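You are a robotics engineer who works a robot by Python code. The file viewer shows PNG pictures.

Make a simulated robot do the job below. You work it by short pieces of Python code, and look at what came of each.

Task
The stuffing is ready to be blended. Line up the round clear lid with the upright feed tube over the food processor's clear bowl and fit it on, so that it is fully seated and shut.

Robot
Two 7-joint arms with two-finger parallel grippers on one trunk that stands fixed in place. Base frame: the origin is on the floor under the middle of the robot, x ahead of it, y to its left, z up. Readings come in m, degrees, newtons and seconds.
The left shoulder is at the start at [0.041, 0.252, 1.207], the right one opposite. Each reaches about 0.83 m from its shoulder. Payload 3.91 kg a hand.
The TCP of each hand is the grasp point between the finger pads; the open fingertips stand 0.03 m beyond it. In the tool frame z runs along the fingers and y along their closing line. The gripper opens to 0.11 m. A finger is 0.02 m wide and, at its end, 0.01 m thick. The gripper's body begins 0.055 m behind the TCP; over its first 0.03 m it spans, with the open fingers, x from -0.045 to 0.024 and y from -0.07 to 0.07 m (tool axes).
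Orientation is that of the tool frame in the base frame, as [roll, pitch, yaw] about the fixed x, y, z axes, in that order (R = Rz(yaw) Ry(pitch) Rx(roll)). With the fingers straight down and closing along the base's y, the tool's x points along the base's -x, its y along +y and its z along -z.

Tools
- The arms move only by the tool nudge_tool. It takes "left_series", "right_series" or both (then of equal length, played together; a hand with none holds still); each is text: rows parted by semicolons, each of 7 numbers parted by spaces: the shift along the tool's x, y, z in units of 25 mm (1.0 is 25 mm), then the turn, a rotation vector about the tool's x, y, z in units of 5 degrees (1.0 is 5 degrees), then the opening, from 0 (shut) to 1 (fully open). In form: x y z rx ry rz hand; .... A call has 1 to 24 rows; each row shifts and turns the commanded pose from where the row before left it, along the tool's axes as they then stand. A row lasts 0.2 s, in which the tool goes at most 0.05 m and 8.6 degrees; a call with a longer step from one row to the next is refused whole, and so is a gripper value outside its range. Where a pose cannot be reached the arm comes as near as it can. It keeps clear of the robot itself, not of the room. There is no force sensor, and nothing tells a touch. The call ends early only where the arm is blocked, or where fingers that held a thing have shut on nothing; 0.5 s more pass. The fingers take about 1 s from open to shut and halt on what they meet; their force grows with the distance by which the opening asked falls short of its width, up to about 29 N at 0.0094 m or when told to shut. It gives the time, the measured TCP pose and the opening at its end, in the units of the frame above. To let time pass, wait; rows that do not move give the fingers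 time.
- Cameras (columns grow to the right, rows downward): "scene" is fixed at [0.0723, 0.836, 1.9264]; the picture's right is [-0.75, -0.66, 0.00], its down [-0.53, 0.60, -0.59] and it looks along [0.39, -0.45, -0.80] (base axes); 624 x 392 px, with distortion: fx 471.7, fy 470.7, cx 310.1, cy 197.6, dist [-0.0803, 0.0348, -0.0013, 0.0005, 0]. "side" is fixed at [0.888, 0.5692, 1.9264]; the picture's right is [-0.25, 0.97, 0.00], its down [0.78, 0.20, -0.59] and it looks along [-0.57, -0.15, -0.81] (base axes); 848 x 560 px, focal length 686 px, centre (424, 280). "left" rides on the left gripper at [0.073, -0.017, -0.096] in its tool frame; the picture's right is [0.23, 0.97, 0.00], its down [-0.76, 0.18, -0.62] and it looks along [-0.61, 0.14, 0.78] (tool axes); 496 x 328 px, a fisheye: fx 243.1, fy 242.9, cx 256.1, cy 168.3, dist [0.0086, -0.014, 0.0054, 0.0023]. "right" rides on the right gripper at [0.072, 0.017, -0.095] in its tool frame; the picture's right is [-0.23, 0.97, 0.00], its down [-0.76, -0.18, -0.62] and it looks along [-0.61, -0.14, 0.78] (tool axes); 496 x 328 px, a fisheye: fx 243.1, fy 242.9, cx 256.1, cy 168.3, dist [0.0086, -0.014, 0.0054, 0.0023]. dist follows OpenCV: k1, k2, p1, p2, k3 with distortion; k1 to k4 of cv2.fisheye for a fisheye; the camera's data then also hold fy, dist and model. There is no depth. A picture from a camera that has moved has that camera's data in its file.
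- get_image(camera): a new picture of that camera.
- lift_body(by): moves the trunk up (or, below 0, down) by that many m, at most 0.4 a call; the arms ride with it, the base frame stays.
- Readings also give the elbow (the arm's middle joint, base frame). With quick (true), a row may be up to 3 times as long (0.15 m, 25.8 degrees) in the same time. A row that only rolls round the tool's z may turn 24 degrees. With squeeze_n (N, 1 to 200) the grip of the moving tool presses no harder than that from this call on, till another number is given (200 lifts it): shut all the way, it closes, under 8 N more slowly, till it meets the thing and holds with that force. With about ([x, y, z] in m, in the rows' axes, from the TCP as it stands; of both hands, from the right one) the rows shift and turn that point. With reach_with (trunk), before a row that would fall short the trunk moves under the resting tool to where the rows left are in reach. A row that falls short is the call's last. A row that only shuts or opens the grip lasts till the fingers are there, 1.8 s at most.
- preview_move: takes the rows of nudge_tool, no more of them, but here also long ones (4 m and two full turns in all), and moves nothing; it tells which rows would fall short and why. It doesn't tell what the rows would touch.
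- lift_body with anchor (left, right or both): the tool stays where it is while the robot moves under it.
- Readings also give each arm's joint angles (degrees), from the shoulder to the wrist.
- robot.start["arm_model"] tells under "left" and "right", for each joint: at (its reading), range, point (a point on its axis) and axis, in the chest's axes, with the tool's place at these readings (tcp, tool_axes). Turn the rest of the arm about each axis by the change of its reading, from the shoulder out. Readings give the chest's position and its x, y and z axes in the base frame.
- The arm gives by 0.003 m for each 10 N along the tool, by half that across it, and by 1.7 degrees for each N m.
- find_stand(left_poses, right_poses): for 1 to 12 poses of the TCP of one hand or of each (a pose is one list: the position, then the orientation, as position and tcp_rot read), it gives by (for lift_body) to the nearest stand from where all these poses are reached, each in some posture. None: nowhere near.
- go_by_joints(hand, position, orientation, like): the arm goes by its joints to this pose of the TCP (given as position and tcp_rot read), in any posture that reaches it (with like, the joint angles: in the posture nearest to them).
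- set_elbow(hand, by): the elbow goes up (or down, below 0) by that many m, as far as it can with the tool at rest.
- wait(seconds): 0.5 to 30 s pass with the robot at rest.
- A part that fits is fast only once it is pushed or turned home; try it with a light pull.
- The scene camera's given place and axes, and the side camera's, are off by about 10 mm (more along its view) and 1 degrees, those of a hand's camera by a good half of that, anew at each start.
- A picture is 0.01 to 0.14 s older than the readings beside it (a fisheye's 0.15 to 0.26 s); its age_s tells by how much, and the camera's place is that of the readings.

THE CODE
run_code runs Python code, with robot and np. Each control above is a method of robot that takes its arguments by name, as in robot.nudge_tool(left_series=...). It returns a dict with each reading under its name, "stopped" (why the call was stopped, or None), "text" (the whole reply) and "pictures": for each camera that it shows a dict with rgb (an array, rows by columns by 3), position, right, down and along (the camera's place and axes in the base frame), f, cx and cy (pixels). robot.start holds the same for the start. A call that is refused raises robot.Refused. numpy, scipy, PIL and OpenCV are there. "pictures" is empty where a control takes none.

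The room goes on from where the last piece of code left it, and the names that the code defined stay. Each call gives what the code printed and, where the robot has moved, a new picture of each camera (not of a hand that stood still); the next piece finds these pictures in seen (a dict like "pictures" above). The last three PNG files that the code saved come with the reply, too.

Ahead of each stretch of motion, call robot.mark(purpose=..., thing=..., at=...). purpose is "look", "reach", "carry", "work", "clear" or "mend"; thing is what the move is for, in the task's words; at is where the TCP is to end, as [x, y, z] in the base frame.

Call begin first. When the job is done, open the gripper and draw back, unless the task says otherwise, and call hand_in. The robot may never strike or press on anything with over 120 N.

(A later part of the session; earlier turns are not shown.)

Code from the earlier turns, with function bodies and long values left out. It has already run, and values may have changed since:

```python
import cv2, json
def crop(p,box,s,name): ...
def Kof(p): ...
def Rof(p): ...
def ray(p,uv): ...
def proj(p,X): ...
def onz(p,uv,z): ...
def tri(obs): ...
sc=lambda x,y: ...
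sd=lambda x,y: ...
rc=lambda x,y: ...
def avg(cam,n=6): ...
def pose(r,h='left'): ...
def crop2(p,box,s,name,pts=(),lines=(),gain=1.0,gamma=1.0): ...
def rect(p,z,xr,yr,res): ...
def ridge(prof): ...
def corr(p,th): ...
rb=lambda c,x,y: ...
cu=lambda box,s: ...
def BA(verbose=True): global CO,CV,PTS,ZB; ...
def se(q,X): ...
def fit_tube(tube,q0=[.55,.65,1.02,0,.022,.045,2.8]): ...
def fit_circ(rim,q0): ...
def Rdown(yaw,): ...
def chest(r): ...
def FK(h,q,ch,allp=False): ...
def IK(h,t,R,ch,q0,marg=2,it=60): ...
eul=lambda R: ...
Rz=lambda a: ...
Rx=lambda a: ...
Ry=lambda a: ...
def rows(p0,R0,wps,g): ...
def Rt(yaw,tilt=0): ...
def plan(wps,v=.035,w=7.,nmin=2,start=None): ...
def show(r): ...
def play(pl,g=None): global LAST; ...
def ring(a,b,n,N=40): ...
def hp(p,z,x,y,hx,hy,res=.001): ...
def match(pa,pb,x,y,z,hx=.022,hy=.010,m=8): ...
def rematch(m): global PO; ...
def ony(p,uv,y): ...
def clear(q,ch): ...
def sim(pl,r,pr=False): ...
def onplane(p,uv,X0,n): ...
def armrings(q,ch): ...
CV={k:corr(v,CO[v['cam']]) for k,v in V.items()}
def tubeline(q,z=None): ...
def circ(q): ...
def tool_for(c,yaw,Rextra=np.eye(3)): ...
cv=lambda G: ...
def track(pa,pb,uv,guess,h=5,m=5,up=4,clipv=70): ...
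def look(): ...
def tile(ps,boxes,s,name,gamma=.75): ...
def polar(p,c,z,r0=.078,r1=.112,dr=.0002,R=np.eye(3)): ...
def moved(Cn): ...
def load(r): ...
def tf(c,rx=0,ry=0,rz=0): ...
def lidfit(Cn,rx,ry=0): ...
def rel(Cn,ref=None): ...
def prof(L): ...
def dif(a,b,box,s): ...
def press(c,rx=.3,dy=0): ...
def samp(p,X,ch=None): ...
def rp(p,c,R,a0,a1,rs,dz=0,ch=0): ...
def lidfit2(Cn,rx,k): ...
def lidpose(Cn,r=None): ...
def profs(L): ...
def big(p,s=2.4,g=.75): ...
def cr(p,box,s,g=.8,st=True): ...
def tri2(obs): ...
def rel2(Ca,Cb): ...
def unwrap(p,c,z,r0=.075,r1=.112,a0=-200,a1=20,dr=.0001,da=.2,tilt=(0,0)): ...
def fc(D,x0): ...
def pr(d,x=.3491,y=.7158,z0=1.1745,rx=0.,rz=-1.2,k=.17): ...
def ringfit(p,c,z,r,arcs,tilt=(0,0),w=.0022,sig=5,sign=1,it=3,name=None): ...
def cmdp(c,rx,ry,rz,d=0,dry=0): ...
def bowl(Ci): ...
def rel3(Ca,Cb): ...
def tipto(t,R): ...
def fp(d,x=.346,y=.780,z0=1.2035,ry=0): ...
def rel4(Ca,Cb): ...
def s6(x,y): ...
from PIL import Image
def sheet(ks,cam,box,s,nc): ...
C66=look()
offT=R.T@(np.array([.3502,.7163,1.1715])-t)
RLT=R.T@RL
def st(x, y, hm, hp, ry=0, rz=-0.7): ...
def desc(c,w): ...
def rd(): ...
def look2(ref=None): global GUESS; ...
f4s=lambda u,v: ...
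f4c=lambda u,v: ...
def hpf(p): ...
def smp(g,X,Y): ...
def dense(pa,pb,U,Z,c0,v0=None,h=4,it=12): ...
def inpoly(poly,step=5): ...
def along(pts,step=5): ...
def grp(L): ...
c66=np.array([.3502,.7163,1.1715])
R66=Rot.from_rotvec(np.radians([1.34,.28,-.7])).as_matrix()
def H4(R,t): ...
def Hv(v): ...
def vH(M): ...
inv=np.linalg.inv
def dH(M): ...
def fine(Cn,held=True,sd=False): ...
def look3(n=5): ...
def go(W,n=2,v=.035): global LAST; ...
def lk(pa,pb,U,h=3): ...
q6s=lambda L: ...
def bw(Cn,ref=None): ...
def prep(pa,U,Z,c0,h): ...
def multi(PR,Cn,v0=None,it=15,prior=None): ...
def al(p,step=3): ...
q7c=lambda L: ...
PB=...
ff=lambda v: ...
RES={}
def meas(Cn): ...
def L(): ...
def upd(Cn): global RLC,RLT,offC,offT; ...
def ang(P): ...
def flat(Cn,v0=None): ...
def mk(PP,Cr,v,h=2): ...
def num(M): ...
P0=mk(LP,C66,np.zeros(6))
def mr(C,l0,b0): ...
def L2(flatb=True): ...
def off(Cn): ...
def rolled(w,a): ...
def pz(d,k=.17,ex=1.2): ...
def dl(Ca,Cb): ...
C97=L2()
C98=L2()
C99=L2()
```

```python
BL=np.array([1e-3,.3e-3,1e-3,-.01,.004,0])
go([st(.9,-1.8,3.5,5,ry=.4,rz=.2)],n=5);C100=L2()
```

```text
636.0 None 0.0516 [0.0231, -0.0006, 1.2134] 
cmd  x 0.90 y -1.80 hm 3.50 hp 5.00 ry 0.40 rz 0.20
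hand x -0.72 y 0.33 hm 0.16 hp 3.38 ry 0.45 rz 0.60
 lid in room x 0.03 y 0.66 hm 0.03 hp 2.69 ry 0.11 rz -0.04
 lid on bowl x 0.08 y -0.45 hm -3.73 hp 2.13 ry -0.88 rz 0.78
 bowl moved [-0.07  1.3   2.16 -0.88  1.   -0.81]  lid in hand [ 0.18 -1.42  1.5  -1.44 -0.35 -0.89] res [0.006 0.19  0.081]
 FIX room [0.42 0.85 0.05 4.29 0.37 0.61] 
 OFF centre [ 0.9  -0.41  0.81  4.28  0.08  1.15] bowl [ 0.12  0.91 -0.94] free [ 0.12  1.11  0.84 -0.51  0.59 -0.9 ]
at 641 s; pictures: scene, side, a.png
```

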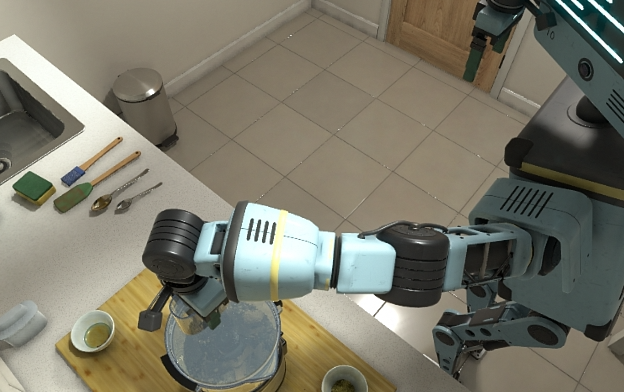

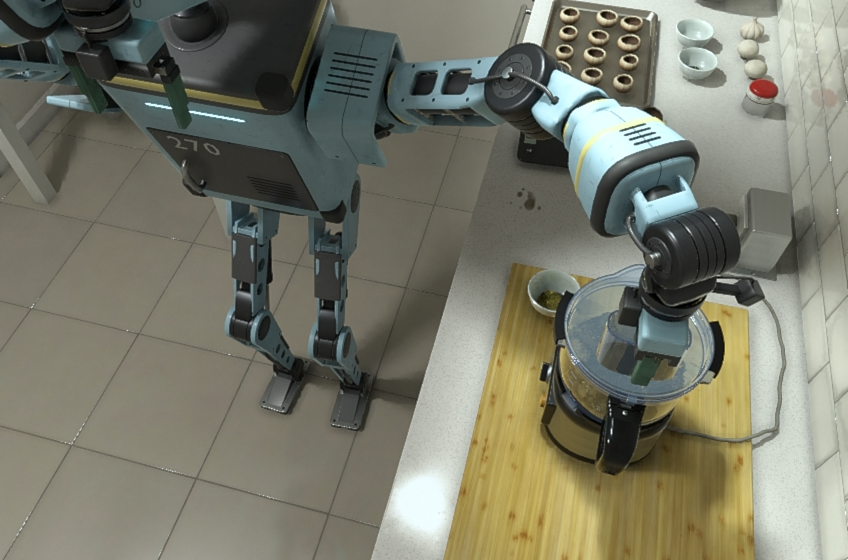

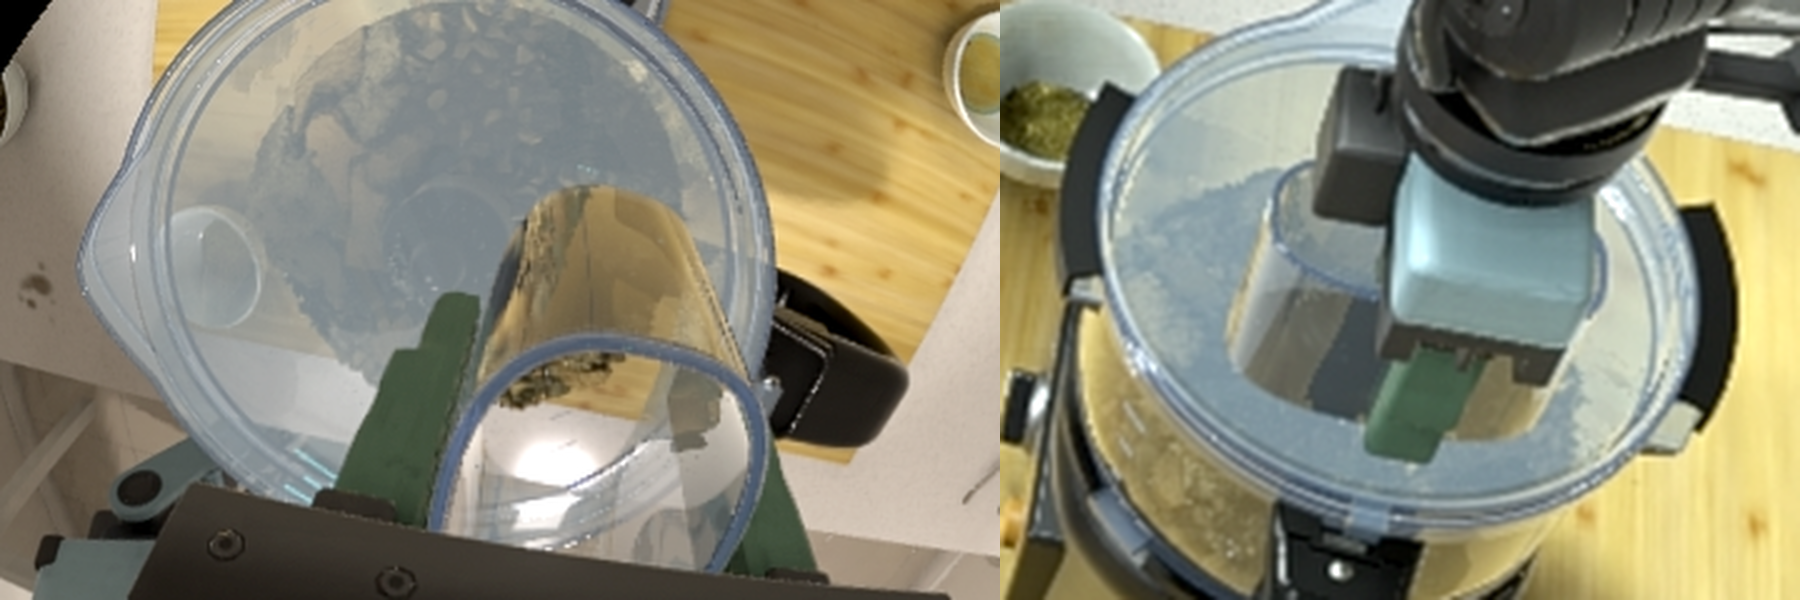

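```python
go([st(.9,-2.0,3.5,13,ry=.9,rz=.9)],n=4);C101=L2()
```

```text
646.2 None 0.0516 [0.0235, -0.0004, 1.2133] 
cmd  x 0.90 y -2.00 hm 3.50 hp 13.00 ry 0.90 rz 0.90
hand x 1.86 y -0.19 hm 1.11 hp 9.77 ry 0.48 rz 0.71
 lid in room x 0.65 y 0.50 hm -0.27 hp 10.81 ry 0.41 rz 0.93
 lid on bowl x -0.25 y 0.43 hm -3.37 hp 9.23 ry -0.74 rz 1.36
 bowl moved [ 0.8   0.12  2.34 -0.43  1.16 -0.4 ]  lid in hand [ 0.03 -1.36  1.93 -0.98 -0.06  0.02] res [0.008 0.228 0.166]
 FIX room [ 0.47  0.77 -0.4  10.93  0.47  0.87] 
 OFF centre [ 0.72 -0.21  0.35 10.93  0.19  1.04] bowl [ 0.35  0.64 -0.58] free [ 0.46  0.83  0.42 -0.54  0.59 -0.53]
at 651 s; pictures: scene, left, side, a.png
```

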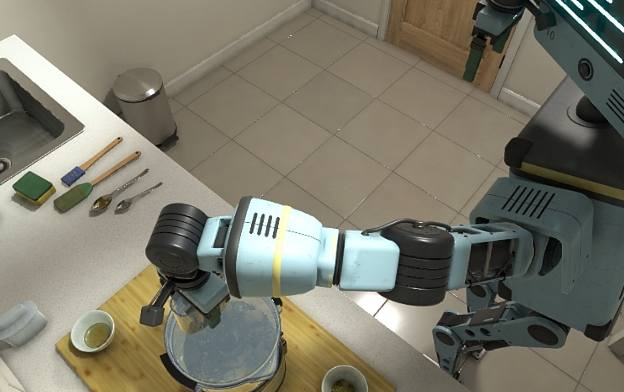

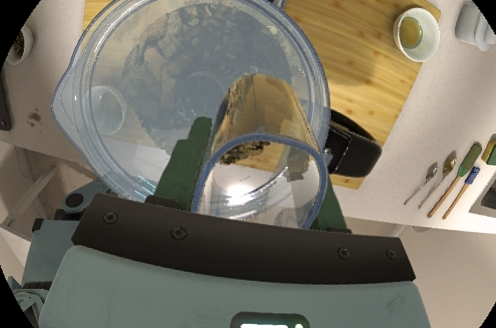

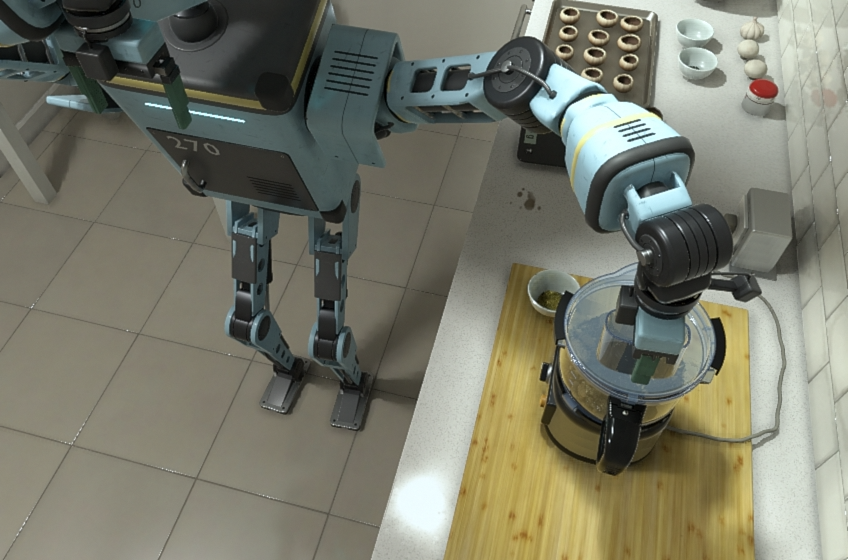

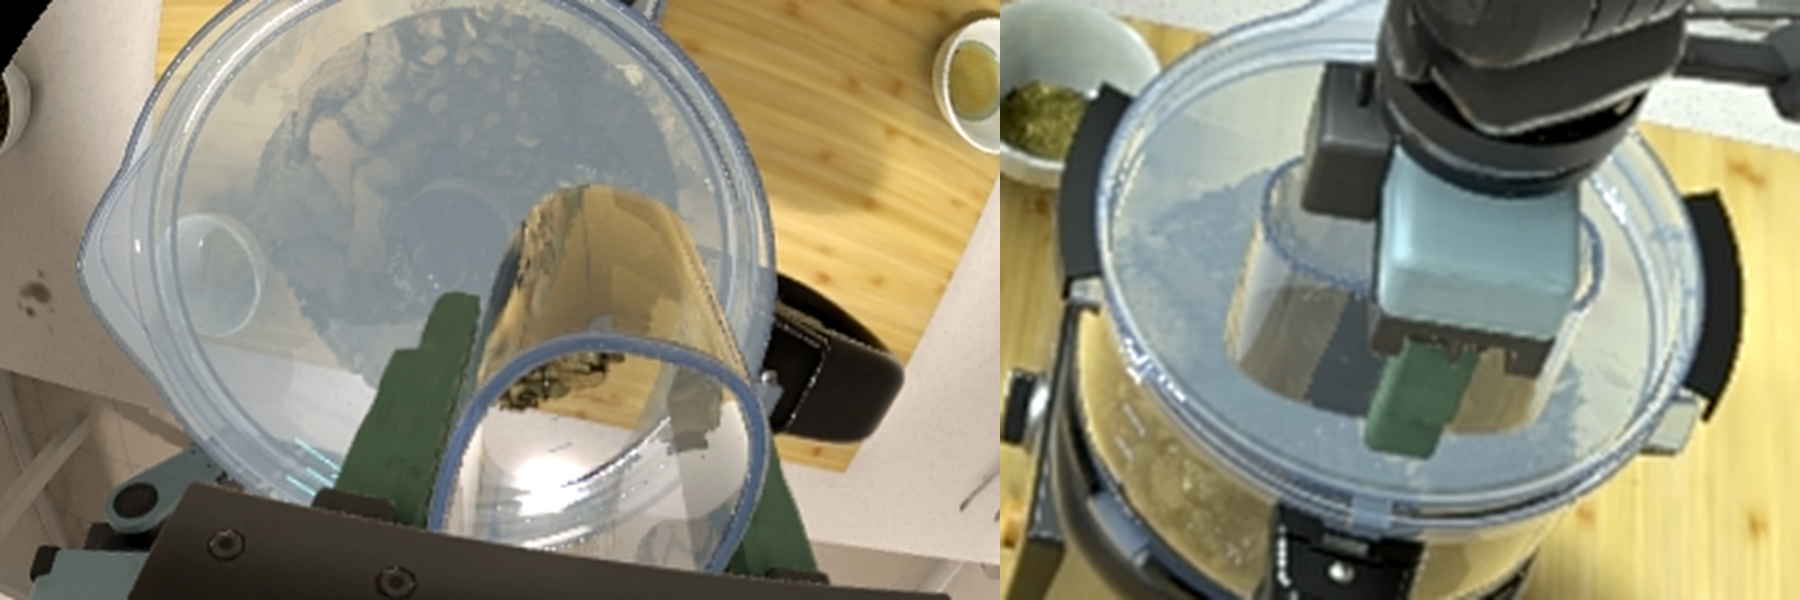

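```python
go([st(1.4,-.4,6,9,ry=.6,rz=.9),st(.9,-1.6,5.5,6.5,ry=.4,rz=.9)],n=4);C102=L2();bw(C102)
```

```text
657.1 None 0.0516 [0.0232, -0.0005, 1.2134] 
cmd  x 0.90 y -1.60 hm 5.50 hp 6.50 ry 0.40 rz 0.90
hand x 2.09 y 2.40 hm 3.57 hp 6.78 ry 0.46 rz 0.90
 lid in room x 1.30 y 1.05 hm 1.50 hp 3.86 ry -0.24 rz -0.07
 lid on bowl x 0.53 y 0.09 hm -1.96 hp 3.40 ry -0.85 rz -0.14
 bowl moved [ 0.74  1.12  1.96 -0.83  0.61  0.07]  lid in hand [ 0.44 -1.41  0.79 -1.52 -0.57 -1.37] res [0.006 0.25  0.165]
 FIX room [1.   1.43 1.59 6.1  0.23 1.2 ] 
 OFF centre [ 0.93  0.12  2.34  6.1  -0.07  0.69] bowl [0.67 0.96 0.11] free [ 0.93  1.43  0.84 -1.    0.34 -0.11]
 side px {'handle': [0.89, 1.07], 'hend': [0.07, 0.68], 'ledge-': [-0.62, 0.33], 'ledge+': [0.97, 1.34], 'lock': [-0.06, -0.26], 'base': [0.23, 0.11], 'fixed': [-0.01, 0.17]}
at 663 s; pictures: scene, side, a.png
```

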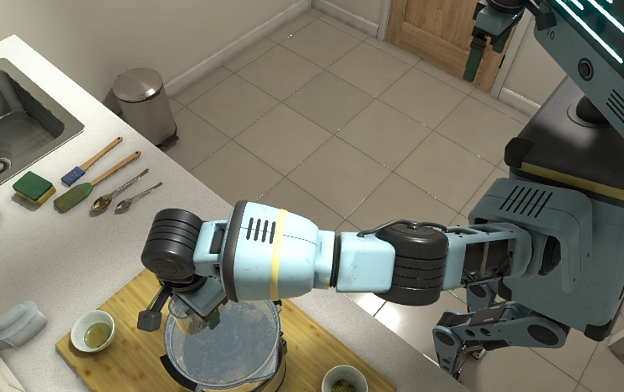

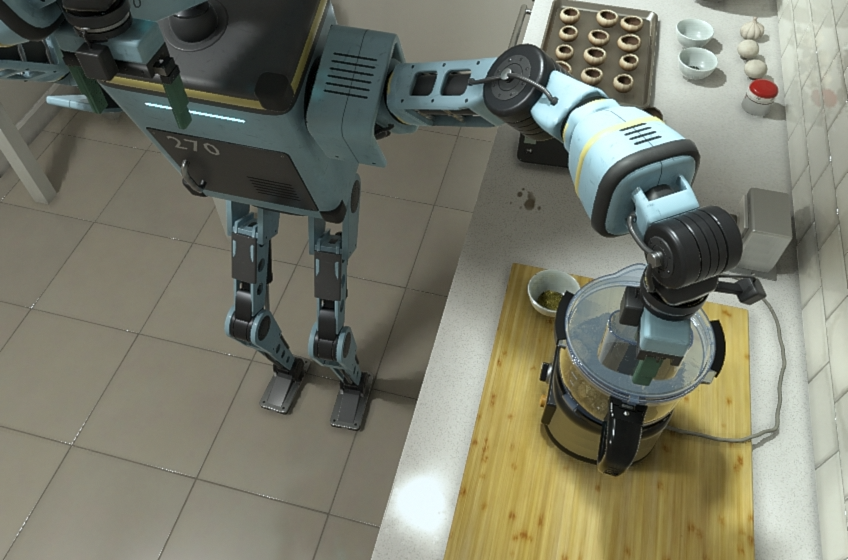

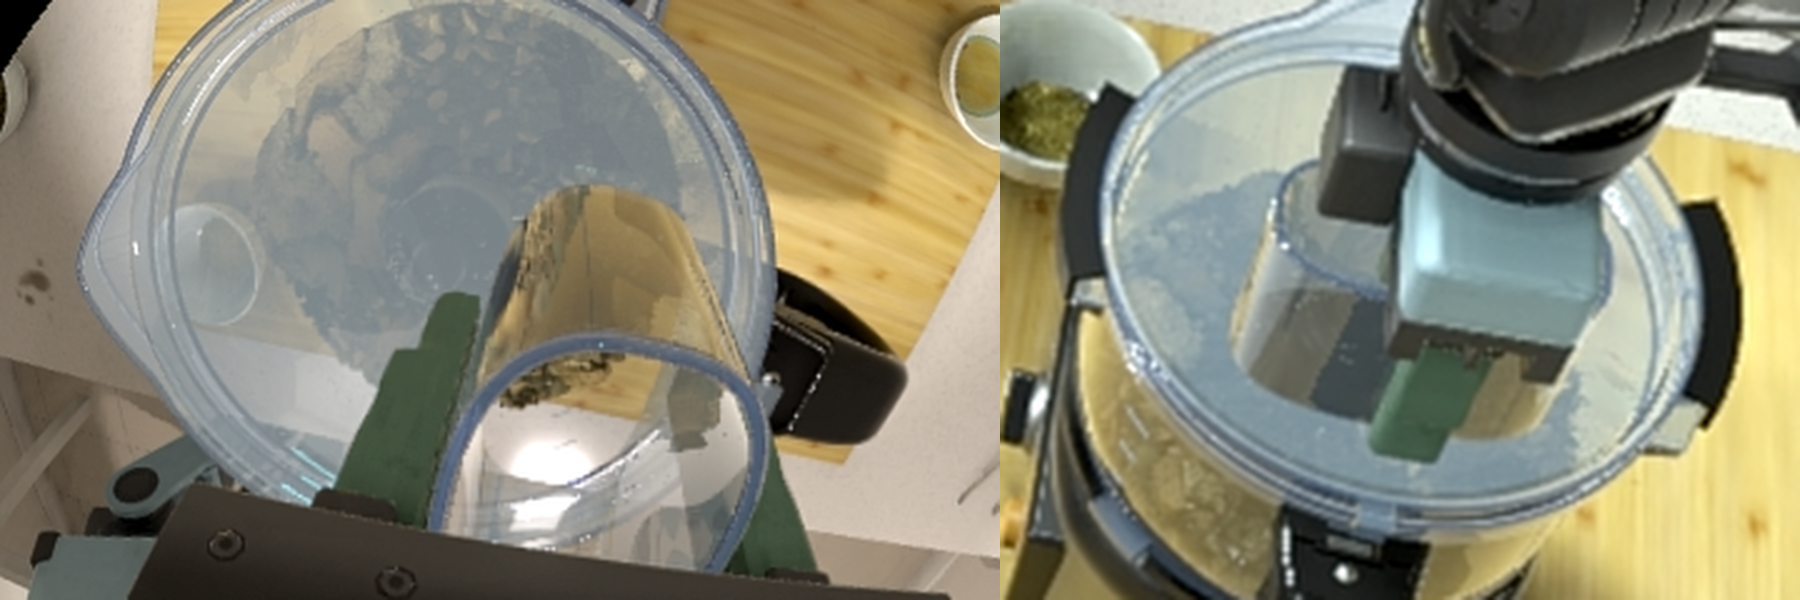

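```python
LAST=robot.wait(seconds=4);C103=L2();bw(C103)
```

```text
cmd  x 0.90 y -1.60 hm 5.50 hp 6.50 ry 0.40 rz 0.90
hand x 2.51 y 2.07 hm 4.06 hp 6.19 ry 0.25 rz 0.90
 lid in room x 1.58 y 1.06 hm 1.06 hp 3.81 ry -0.43 rz -0.23
 lid on bowl x 0.38 y 0.13 hm -1.89 hp 2.66 ry -1.12 rz -0.24
 bowl moved [ 1.16  1.02  2.06 -0.49  0.7   0.02]  lid in hand [ 0.41 -1.35  0.44 -1.38 -0.57 -1.45] res [0.008 0.261 0.153]
 FIX room [1.3  1.37 1.77 6.18 0.08 1.18] 
 OFF centre [ 0.95 -0.05  2.52  6.18 -0.22  0.77] bowl [0.95 1.06 0.01] free [ 1.06  1.36  0.38 -0.73  0.36 -0.14]
 side px {'handle': [0.86, 1.34], 'hend': [0.05, 1.04], 'ledge-': [-0.63, 0.64], 'ledge+': [0.7, 1.61], 'lock': [0.02, -0.0], 'base': [0.22, 0.11], 'fixed': [-0.01, 0.17]}
at 676 s; pictures: scene, side, a.png
```

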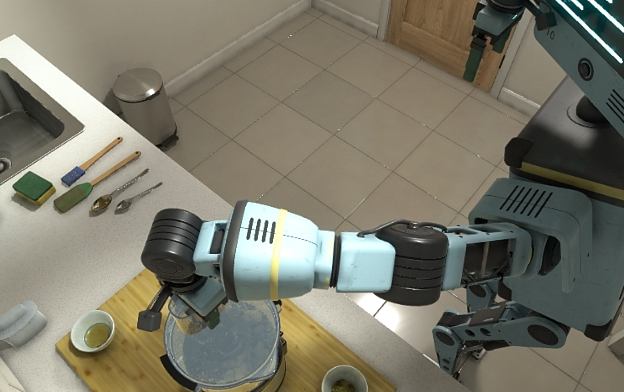

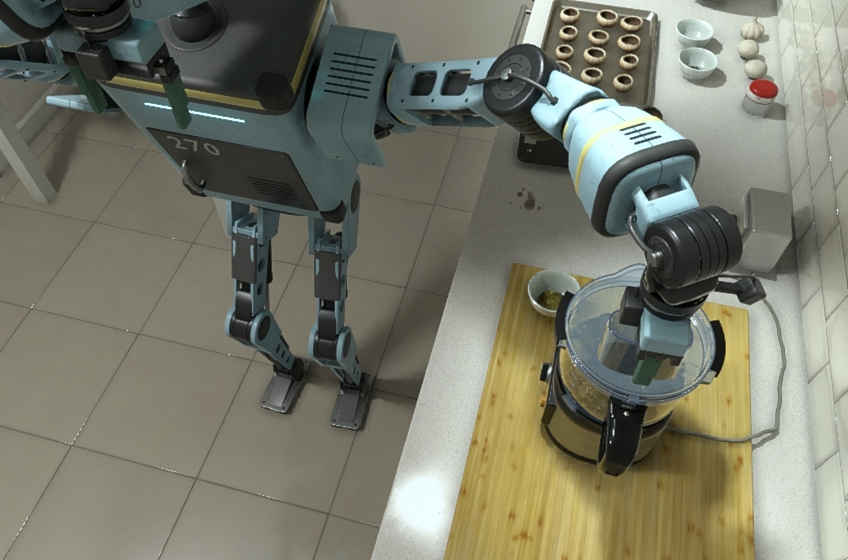

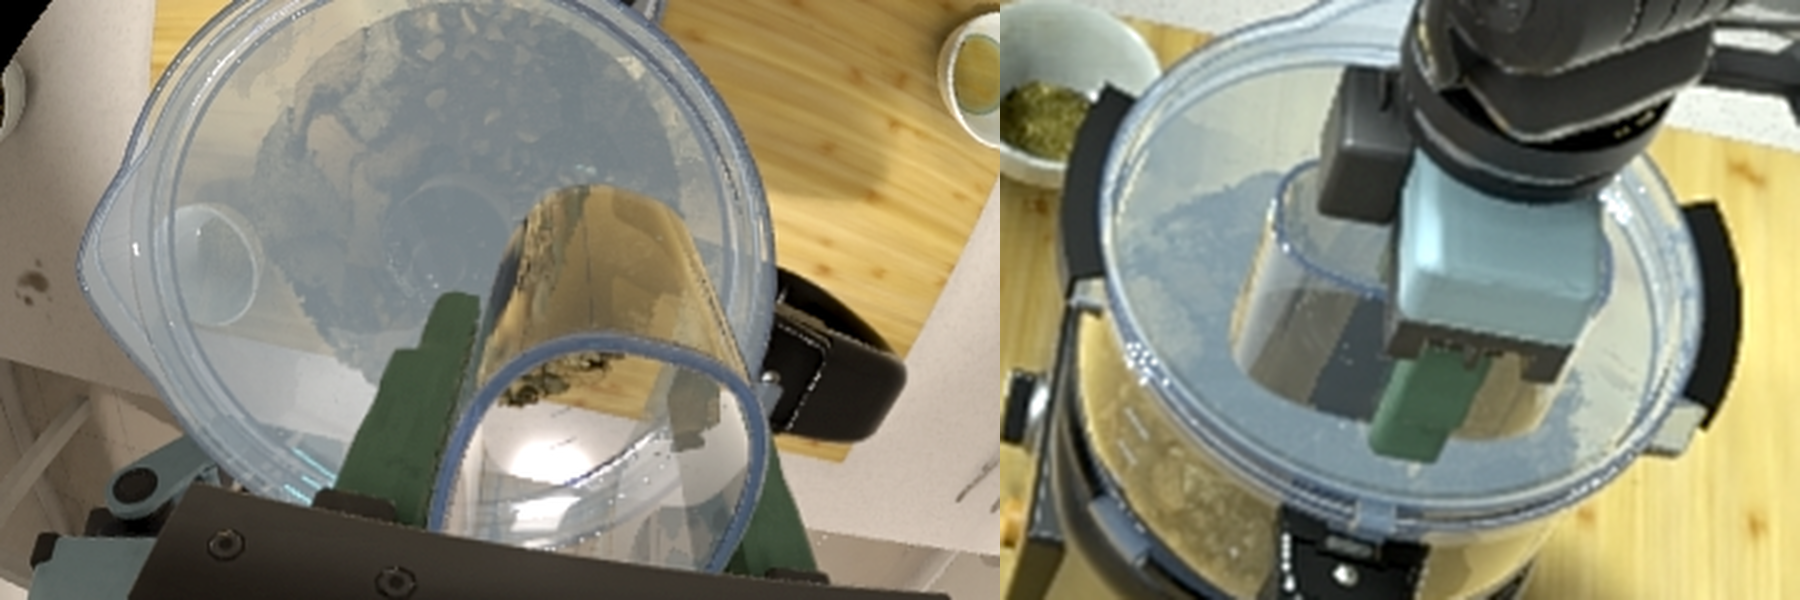

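```python
go([st(1.3,-.2,7.5,7,ry=.4,rz=.9),st(.5,-1.8,7.5,7.5,ry=.4,rz=.9)],n=3);C104=L2();bw(C104)
```

```text
681.2 None 0.0516 [0.0235, -0.0004, 1.2134] 
cmd  x 0.50 y -1.80 hm 7.50 hp 7.50 ry 0.40 rz 0.90
hand x 2.37 y 3.29 hm 5.94 hp 7.75 ry -0.25 rz 0.79
 lid in room x 1.12 y 2.15 hm 1.81 hp 6.24 ry -0.43 rz 0.67
 lid on bowl x 0.28 y 1.64 hm 1.02 hp 2.64 ry -0.87 rz 0.83
 bowl moved [ 0.8   0.38  2.17  0.77  0.45 -0.16]  lid in hand [ 0.14 -1.12  0.79 -0.76 -0.2  -0.5 ] res [0.008 0.317 0.281]
 FIX room [ 1.29  2.09  3.34  7.22 -0.2   1.08] 
 OFF centre [ 0.93  0.17  4.09  7.22 -0.5   0.59] bowl [0.95 1.57 0.09] free [ 1.2   2.24  0.81 -1.11  0.19 -0.22]
 side px {'handle': [1.43, 1.23], 'hend': [0.36, 0.98], 'ledge-': [-0.65, 0.28], 'ledge+': [1.26, 1.78], 'lock': [0.06, -0.08], 'base': [0.23, 0.11], 'fixed': [-0.02, 0.17]}
at 687 s; pictures: scene, side, a.png
```

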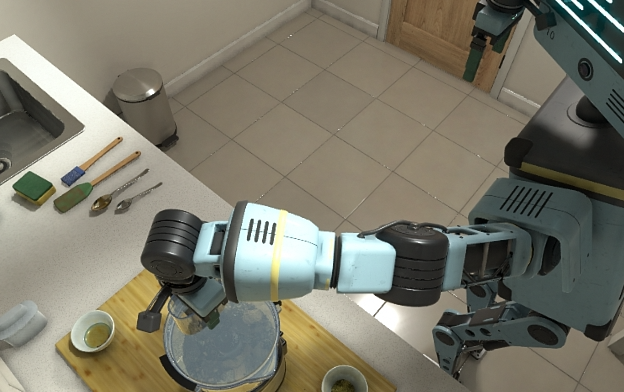

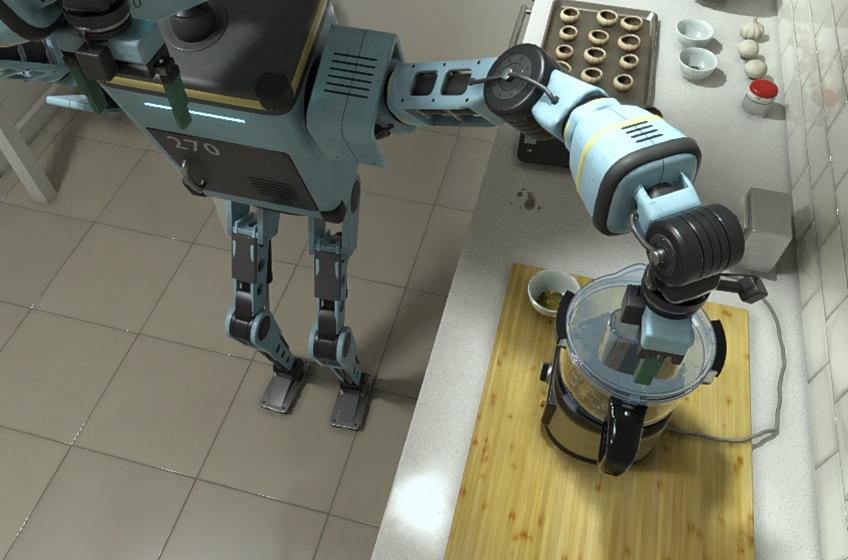

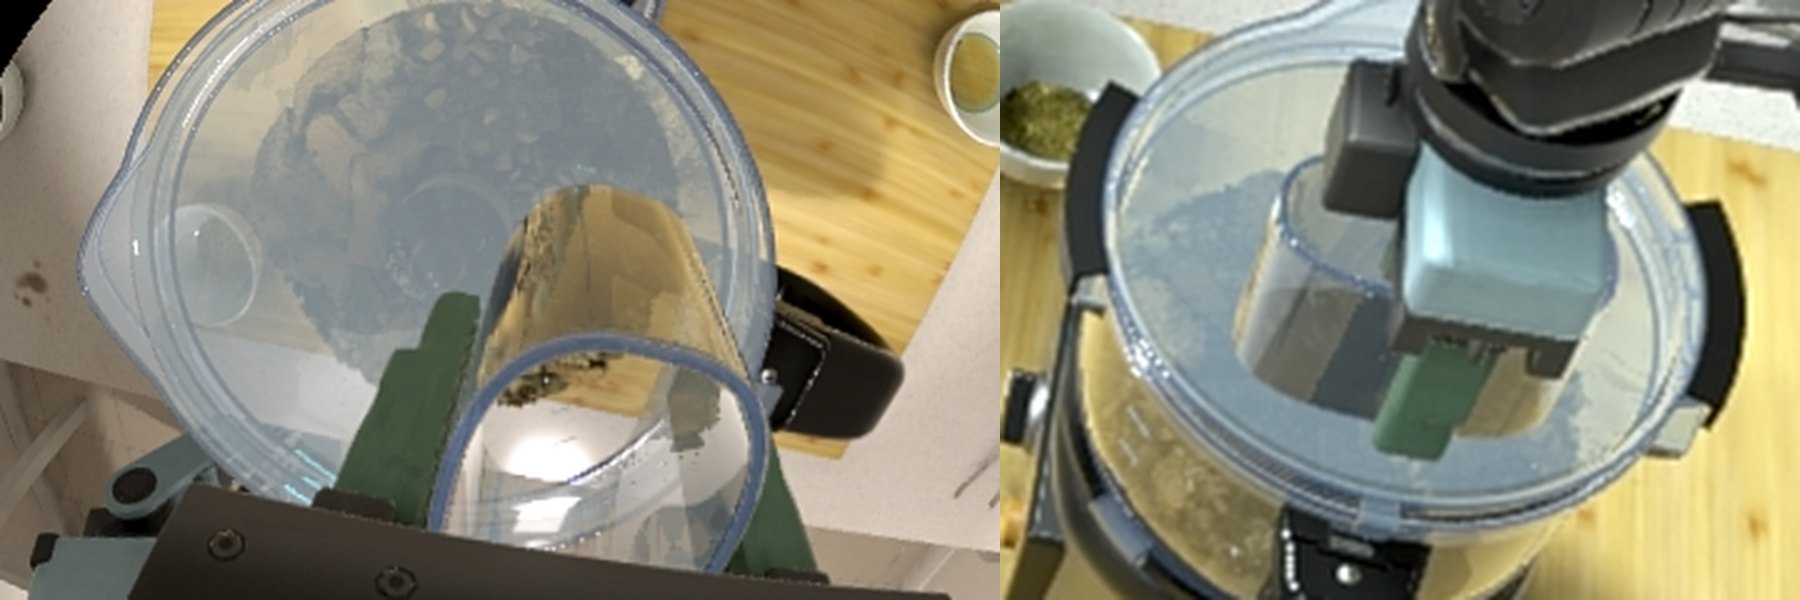

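```python
go([st(1.2,-1.2,1.5,4,ry=.4,rz=.9),st(1.5,-.7,4,4.8,ry=.4,rz=.9)],n=4);BL=np.array([.8e-3,.2e-3,0,0,0,0]);C105=L2();bw(C105)
```

```text
692.5 None 0.0516 [0.0231, -0.001, 1.2134] 
cmd  x 1.50 y -0.70 hm 4.00 hp 4.80 ry 0.40 rz 0.90
hand x 0.41 y -0.50 hm 5.44 hp 5.75 ry 0.44 rz 1.00
 lid in room x 0.37 y 0.65 hm 2.88 hp 5.25 ry 0.15 rz 1.01
 lid on bowl x 0.57 y 0.45 hm 1.85 hp 4.99 ry 0.02 rz 1.27
 bowl moved [-0.22  0.23  0.65 -0.21  0.13 -0.26]  lid in hand [-0.01 -1.34  1.98 -1.09 -0.09 -0.2 ] res [0.008 0.319 0.121]
 FIX room [0.44 0.95 2.83 5.5  0.24 1.15] 
 OFF centre [ 0.68  0.59  3.58  5.5  -0.05  0.93] bowl [ 0.36  0.01 -0.17] free [-0.08 -0.25 -0.65  0.17 -0.05 -0.22]
 side px {'handle': [-0.55, 0.2], 'hend': [-0.55, 0.26], 'ledge-': [-0.48, 0.39], 'ledge+': [-0.16, 0.24], 'lock': [-0.14, 0.37], 'base': [0.23, 0.11], 'fixed': [-0.02, 0.11]}
at 693 s; pictures: scene, side, a.png
```

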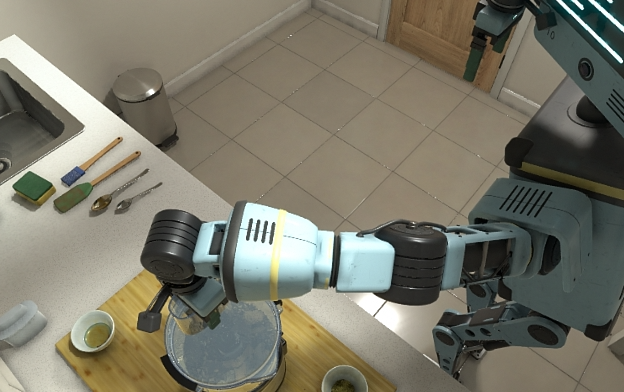

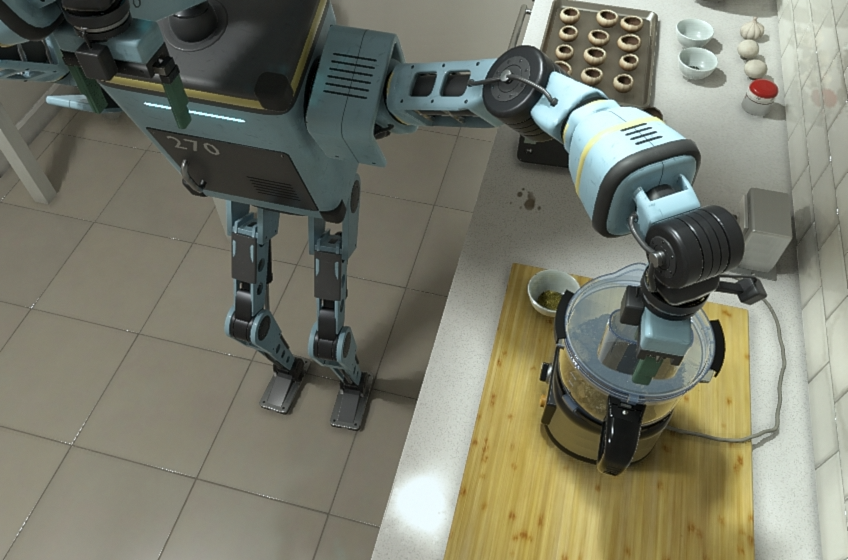

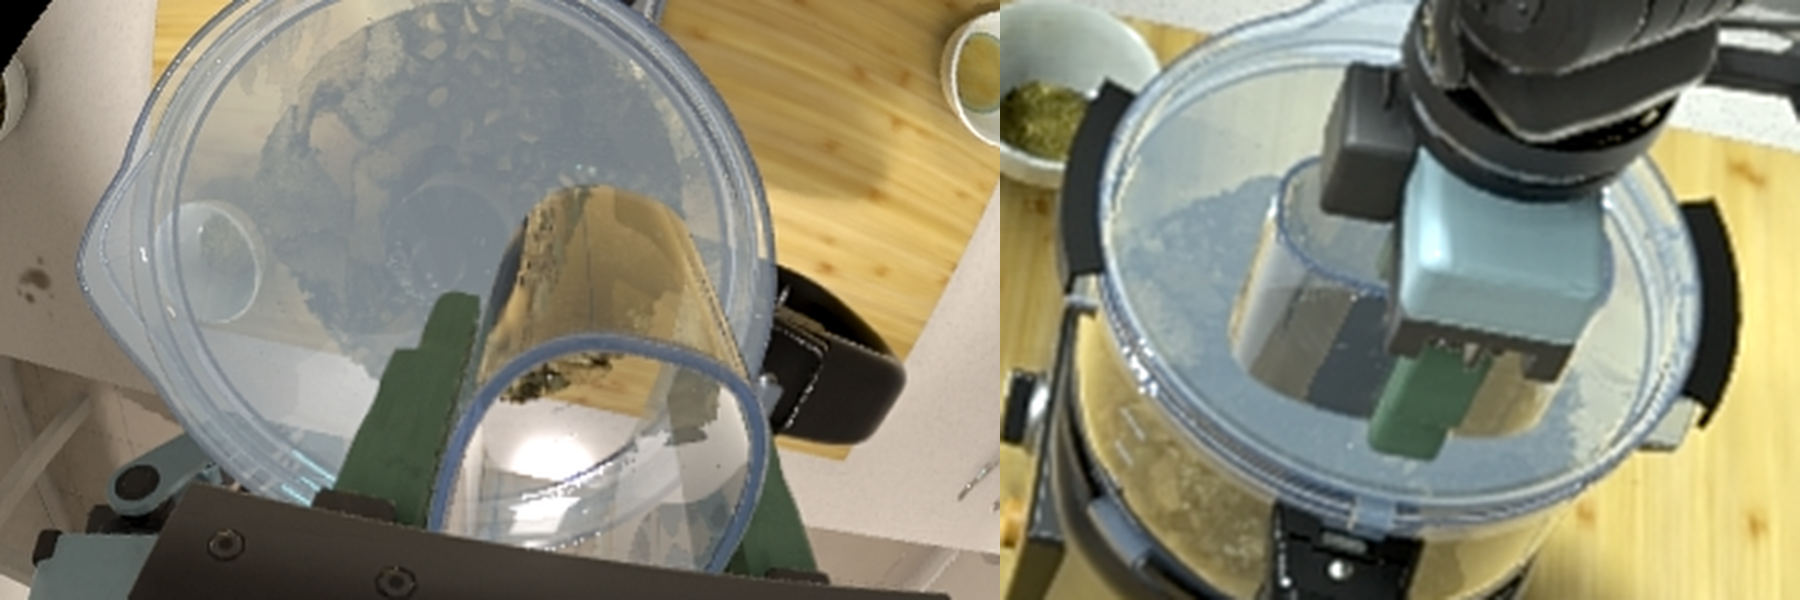

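```python
for k in range(80,106):
    C=globals().get('C%d'%k)
    if C and 'lb' in C: RES[k]=C['lb']
Xc=onz(C66['side'],q6s([(1047,762)]),1.174)[0];er=Xc-c66;er[2]=0;r0=np.linalg.norm(er);er/=r0;print(r0,er)
rr,zz=np.meshgrid(np.arange(.092,.114,.00004),np.arange(1.180,1.150,-.00004));X=np.c_[c66[0]+er[0]*rr.ravel(),c66[1]+er[1]*rr.ravel(),zz.ravel()]
def stack(ks):
    A=[]
    for k in ks:
        M=Hv(RES[k][0]);p=globals()['C%d'%k]['side'];u=proj(p,X[::1]@M[:3,:3].T+M[:3,3]).reshape(*rr.shape,2).astype(np.float32)
        a=cv2.remap(p['rgb'].astype(np.float32),u[...,0],u[...,1],cv2.INTER_LANCZOS4);A.append(a/np.percentile(a,90))
    im=np.clip(np.mean(A,0)*220,0,255).astype(np.uint8);g=im[...,1];im[np.abs(g.astype(int)-95)<2]=(255,0,0)
    for r in(.100,.102,.104,.106,.108): im[::6,int((r-.092)/.00004)]=(0,0,255)
    for z in(1.175,1.17,1.165,1.16,1.155): im[int((1.18-z)/.00004),::6]=(0,0,255)
    return im
hp_={k:num(Hv(RES[k][0]))[3] for k in RES}
Image.fromarray(np.hstack([stack([k for k in RES if hp_[k]>3]),stack([k for k in RES if -1<hp_[k]<3][::2]),stack([k for k in RES if hp_[k]<-3])])).save('a.png')
Image.fromarray(np.vstack([np.hstack([cr(CV[k],(0,0,496,260),2) for k in ks]) for ks in(('left1','left2'),('left5','left6'))])).save('b.png')
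```

```text
0.10648732246894461 [0.4081 0.9129 0.    ]
at 693 s; pictures: a.png, b.png
```

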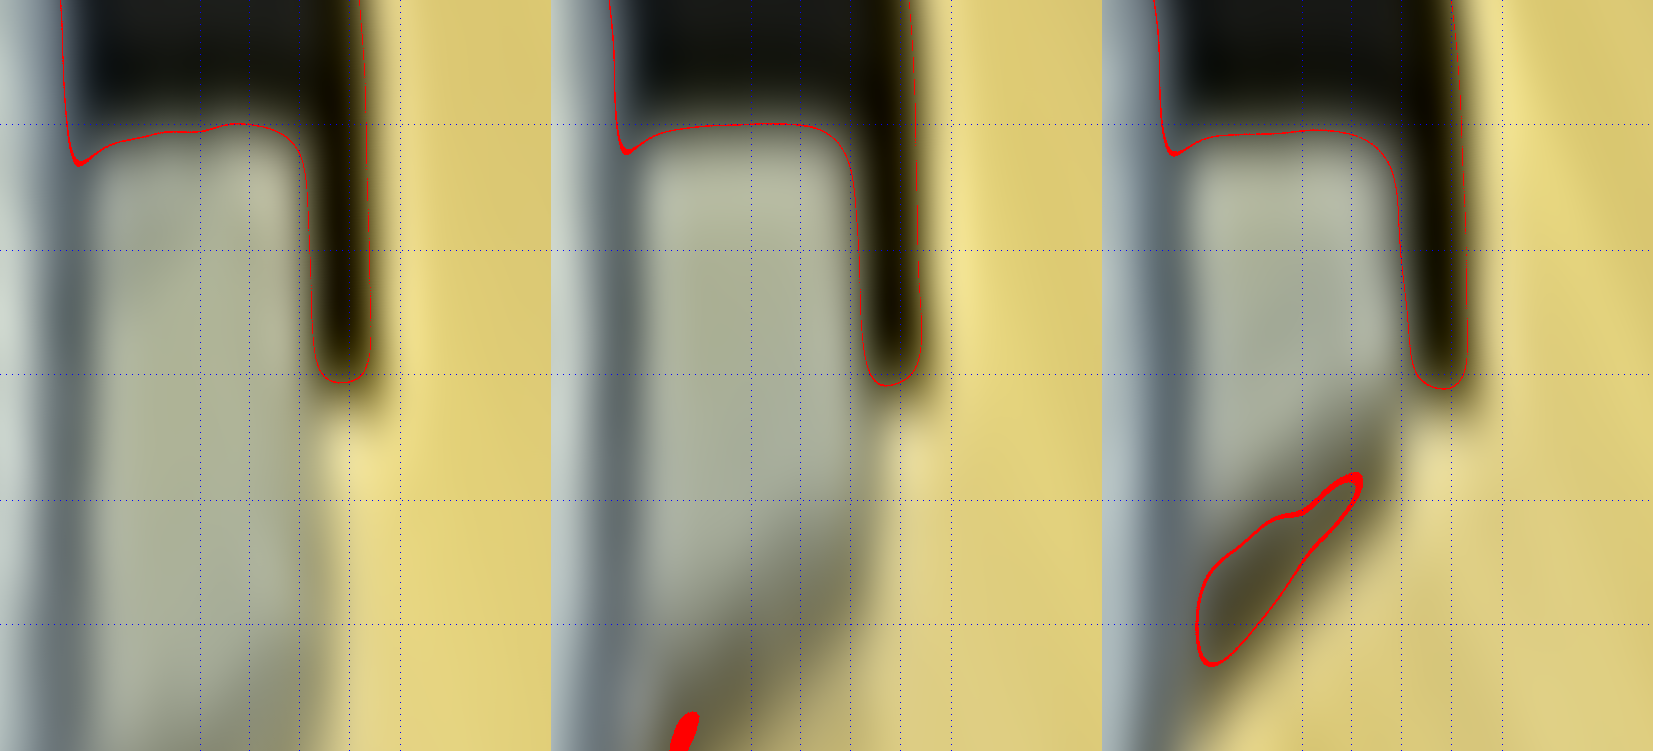

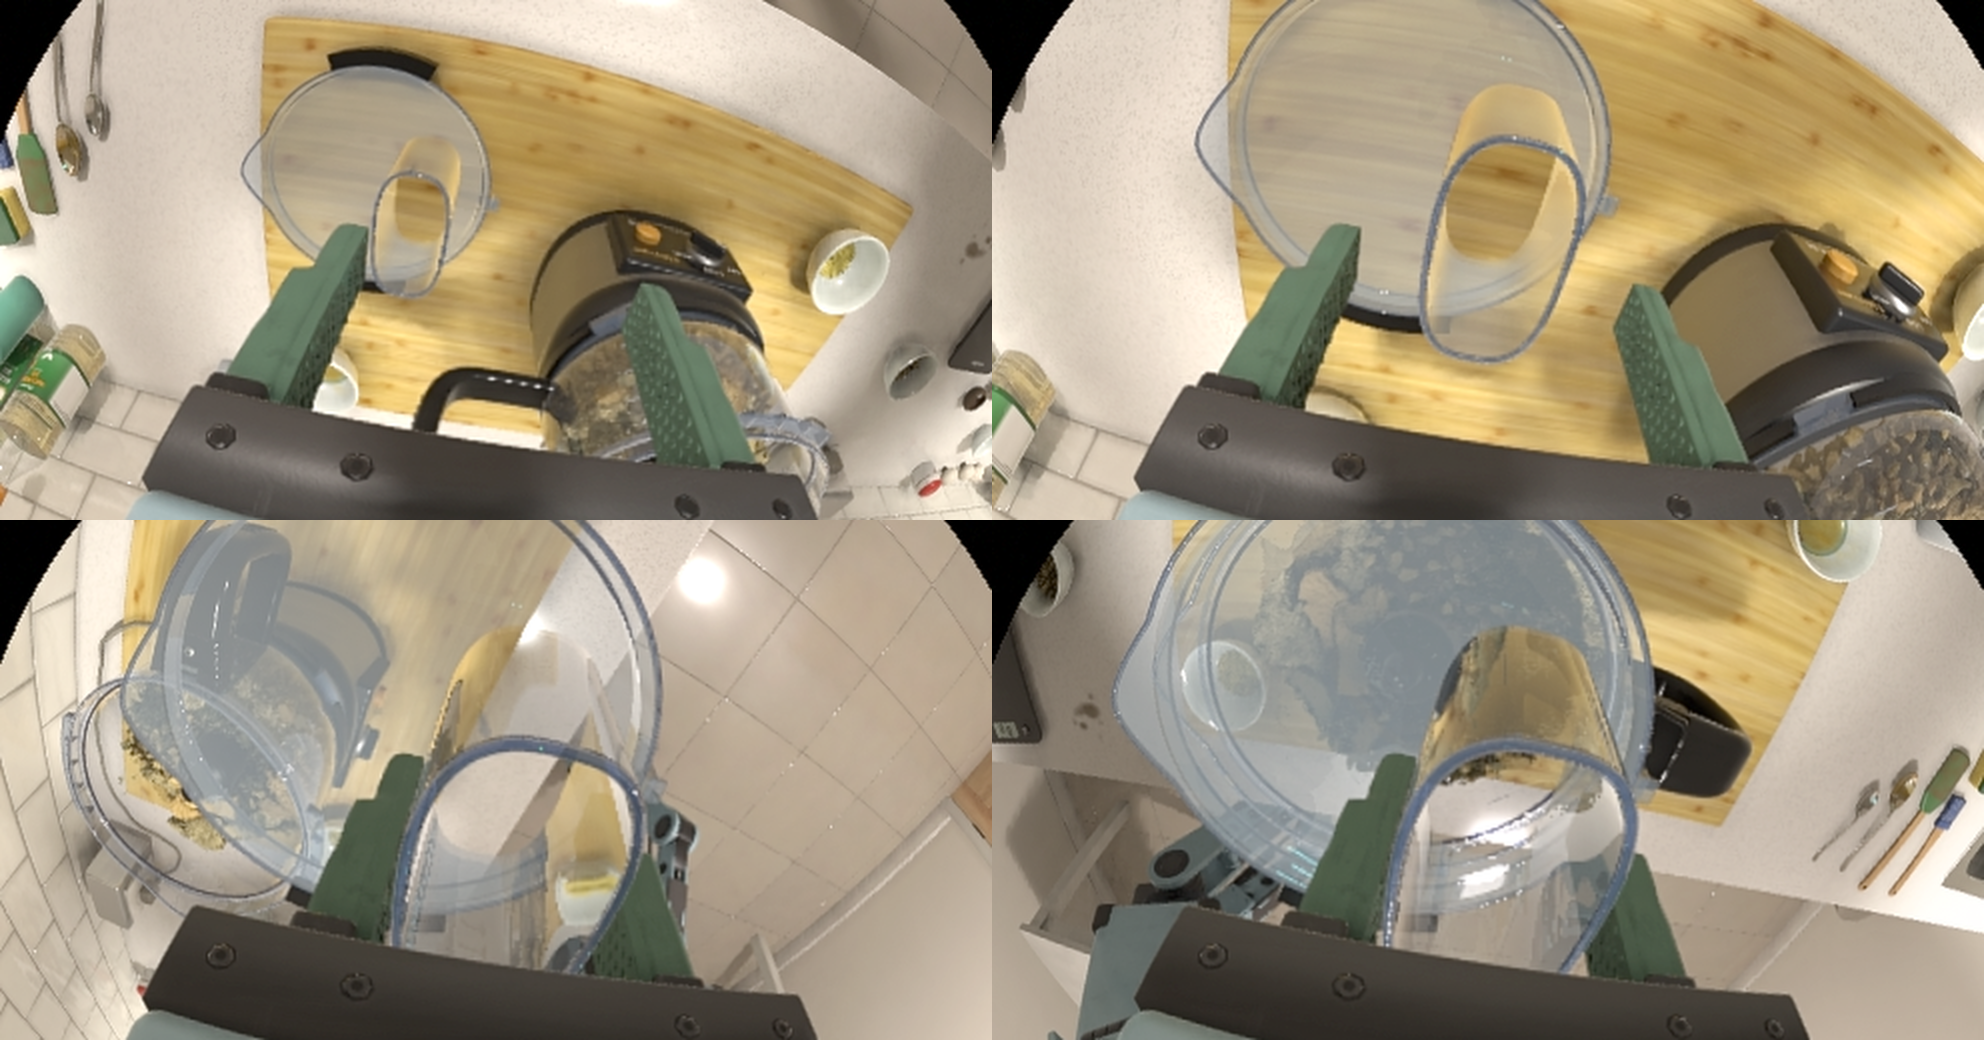

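```python
def L3():
    G={c:dict(avg(c,3),cam=c) for c in('left','side','scene')};Cn=cv(G);rd();t,R=pose(LAST)
    l0=vH(H4(R,t)@H4(RLT,offT)@inv(H4(R66,c66)));l0[2]-=.0007
    l0=multi(P0,Cn,l0,it=25)[0];bf=multi(PB,Cn,BL,prior=[1,1,.001,.01,.005,1])[0];l,b=mr(Cn,l0,bf);Cn['lb']=(l,b)
    print(' FIX room',num(Hv(l)).round(2),'\n OFF centre',(num(inv(Hv(b))@Hv(l))-[-.6,.35,-.85,0,.3,.4]).round(2),'bowl',ff(b)[[0,1,5]],'free',ff(bf))
    Image.fromarray(np.hstack([cr(Cn['left'],(20,0,420,240),2.5),cr(Cn['side'],(540,270,740,420),4)])).save('a.png');return Cn
BL=C105['lb'][1]
W=[st(1.0,-1.7,3,4,ry=.45,rz=5.45),st(.95,-1.85,-1.2,1.6,ry=.45,rz=5.45)]
robot.mark(purpose='carry',thing='round clear lid: on the bowl, turned a few degrees',at=W[-1][0].tolist())
go(W,n=3);C106=L3()
```

```text
693.9 None 0.0516 [0.0232, -0.0008, 1.2134] 
cmd  x 0.95 y -1.85 hm -1.20 hp 1.60 ry 0.45 rz 5.45
hand x 0.63 y -0.78 hm 1.33 hp 2.69 ry 0.36 rz 5.30
 FIX room [ 0.64 -0.15 -0.63  2.93  0.19  5.56] 
 OFF centre [ 0.95 -0.58  0.22  2.93 -0.11  5.34] bowl [ 0.29  0.08 -0.19] free [-0.06 -0.2  -0.56  0.15  0.   -0.22]
at 694 s; pictures: scene, left, side, a.png
```

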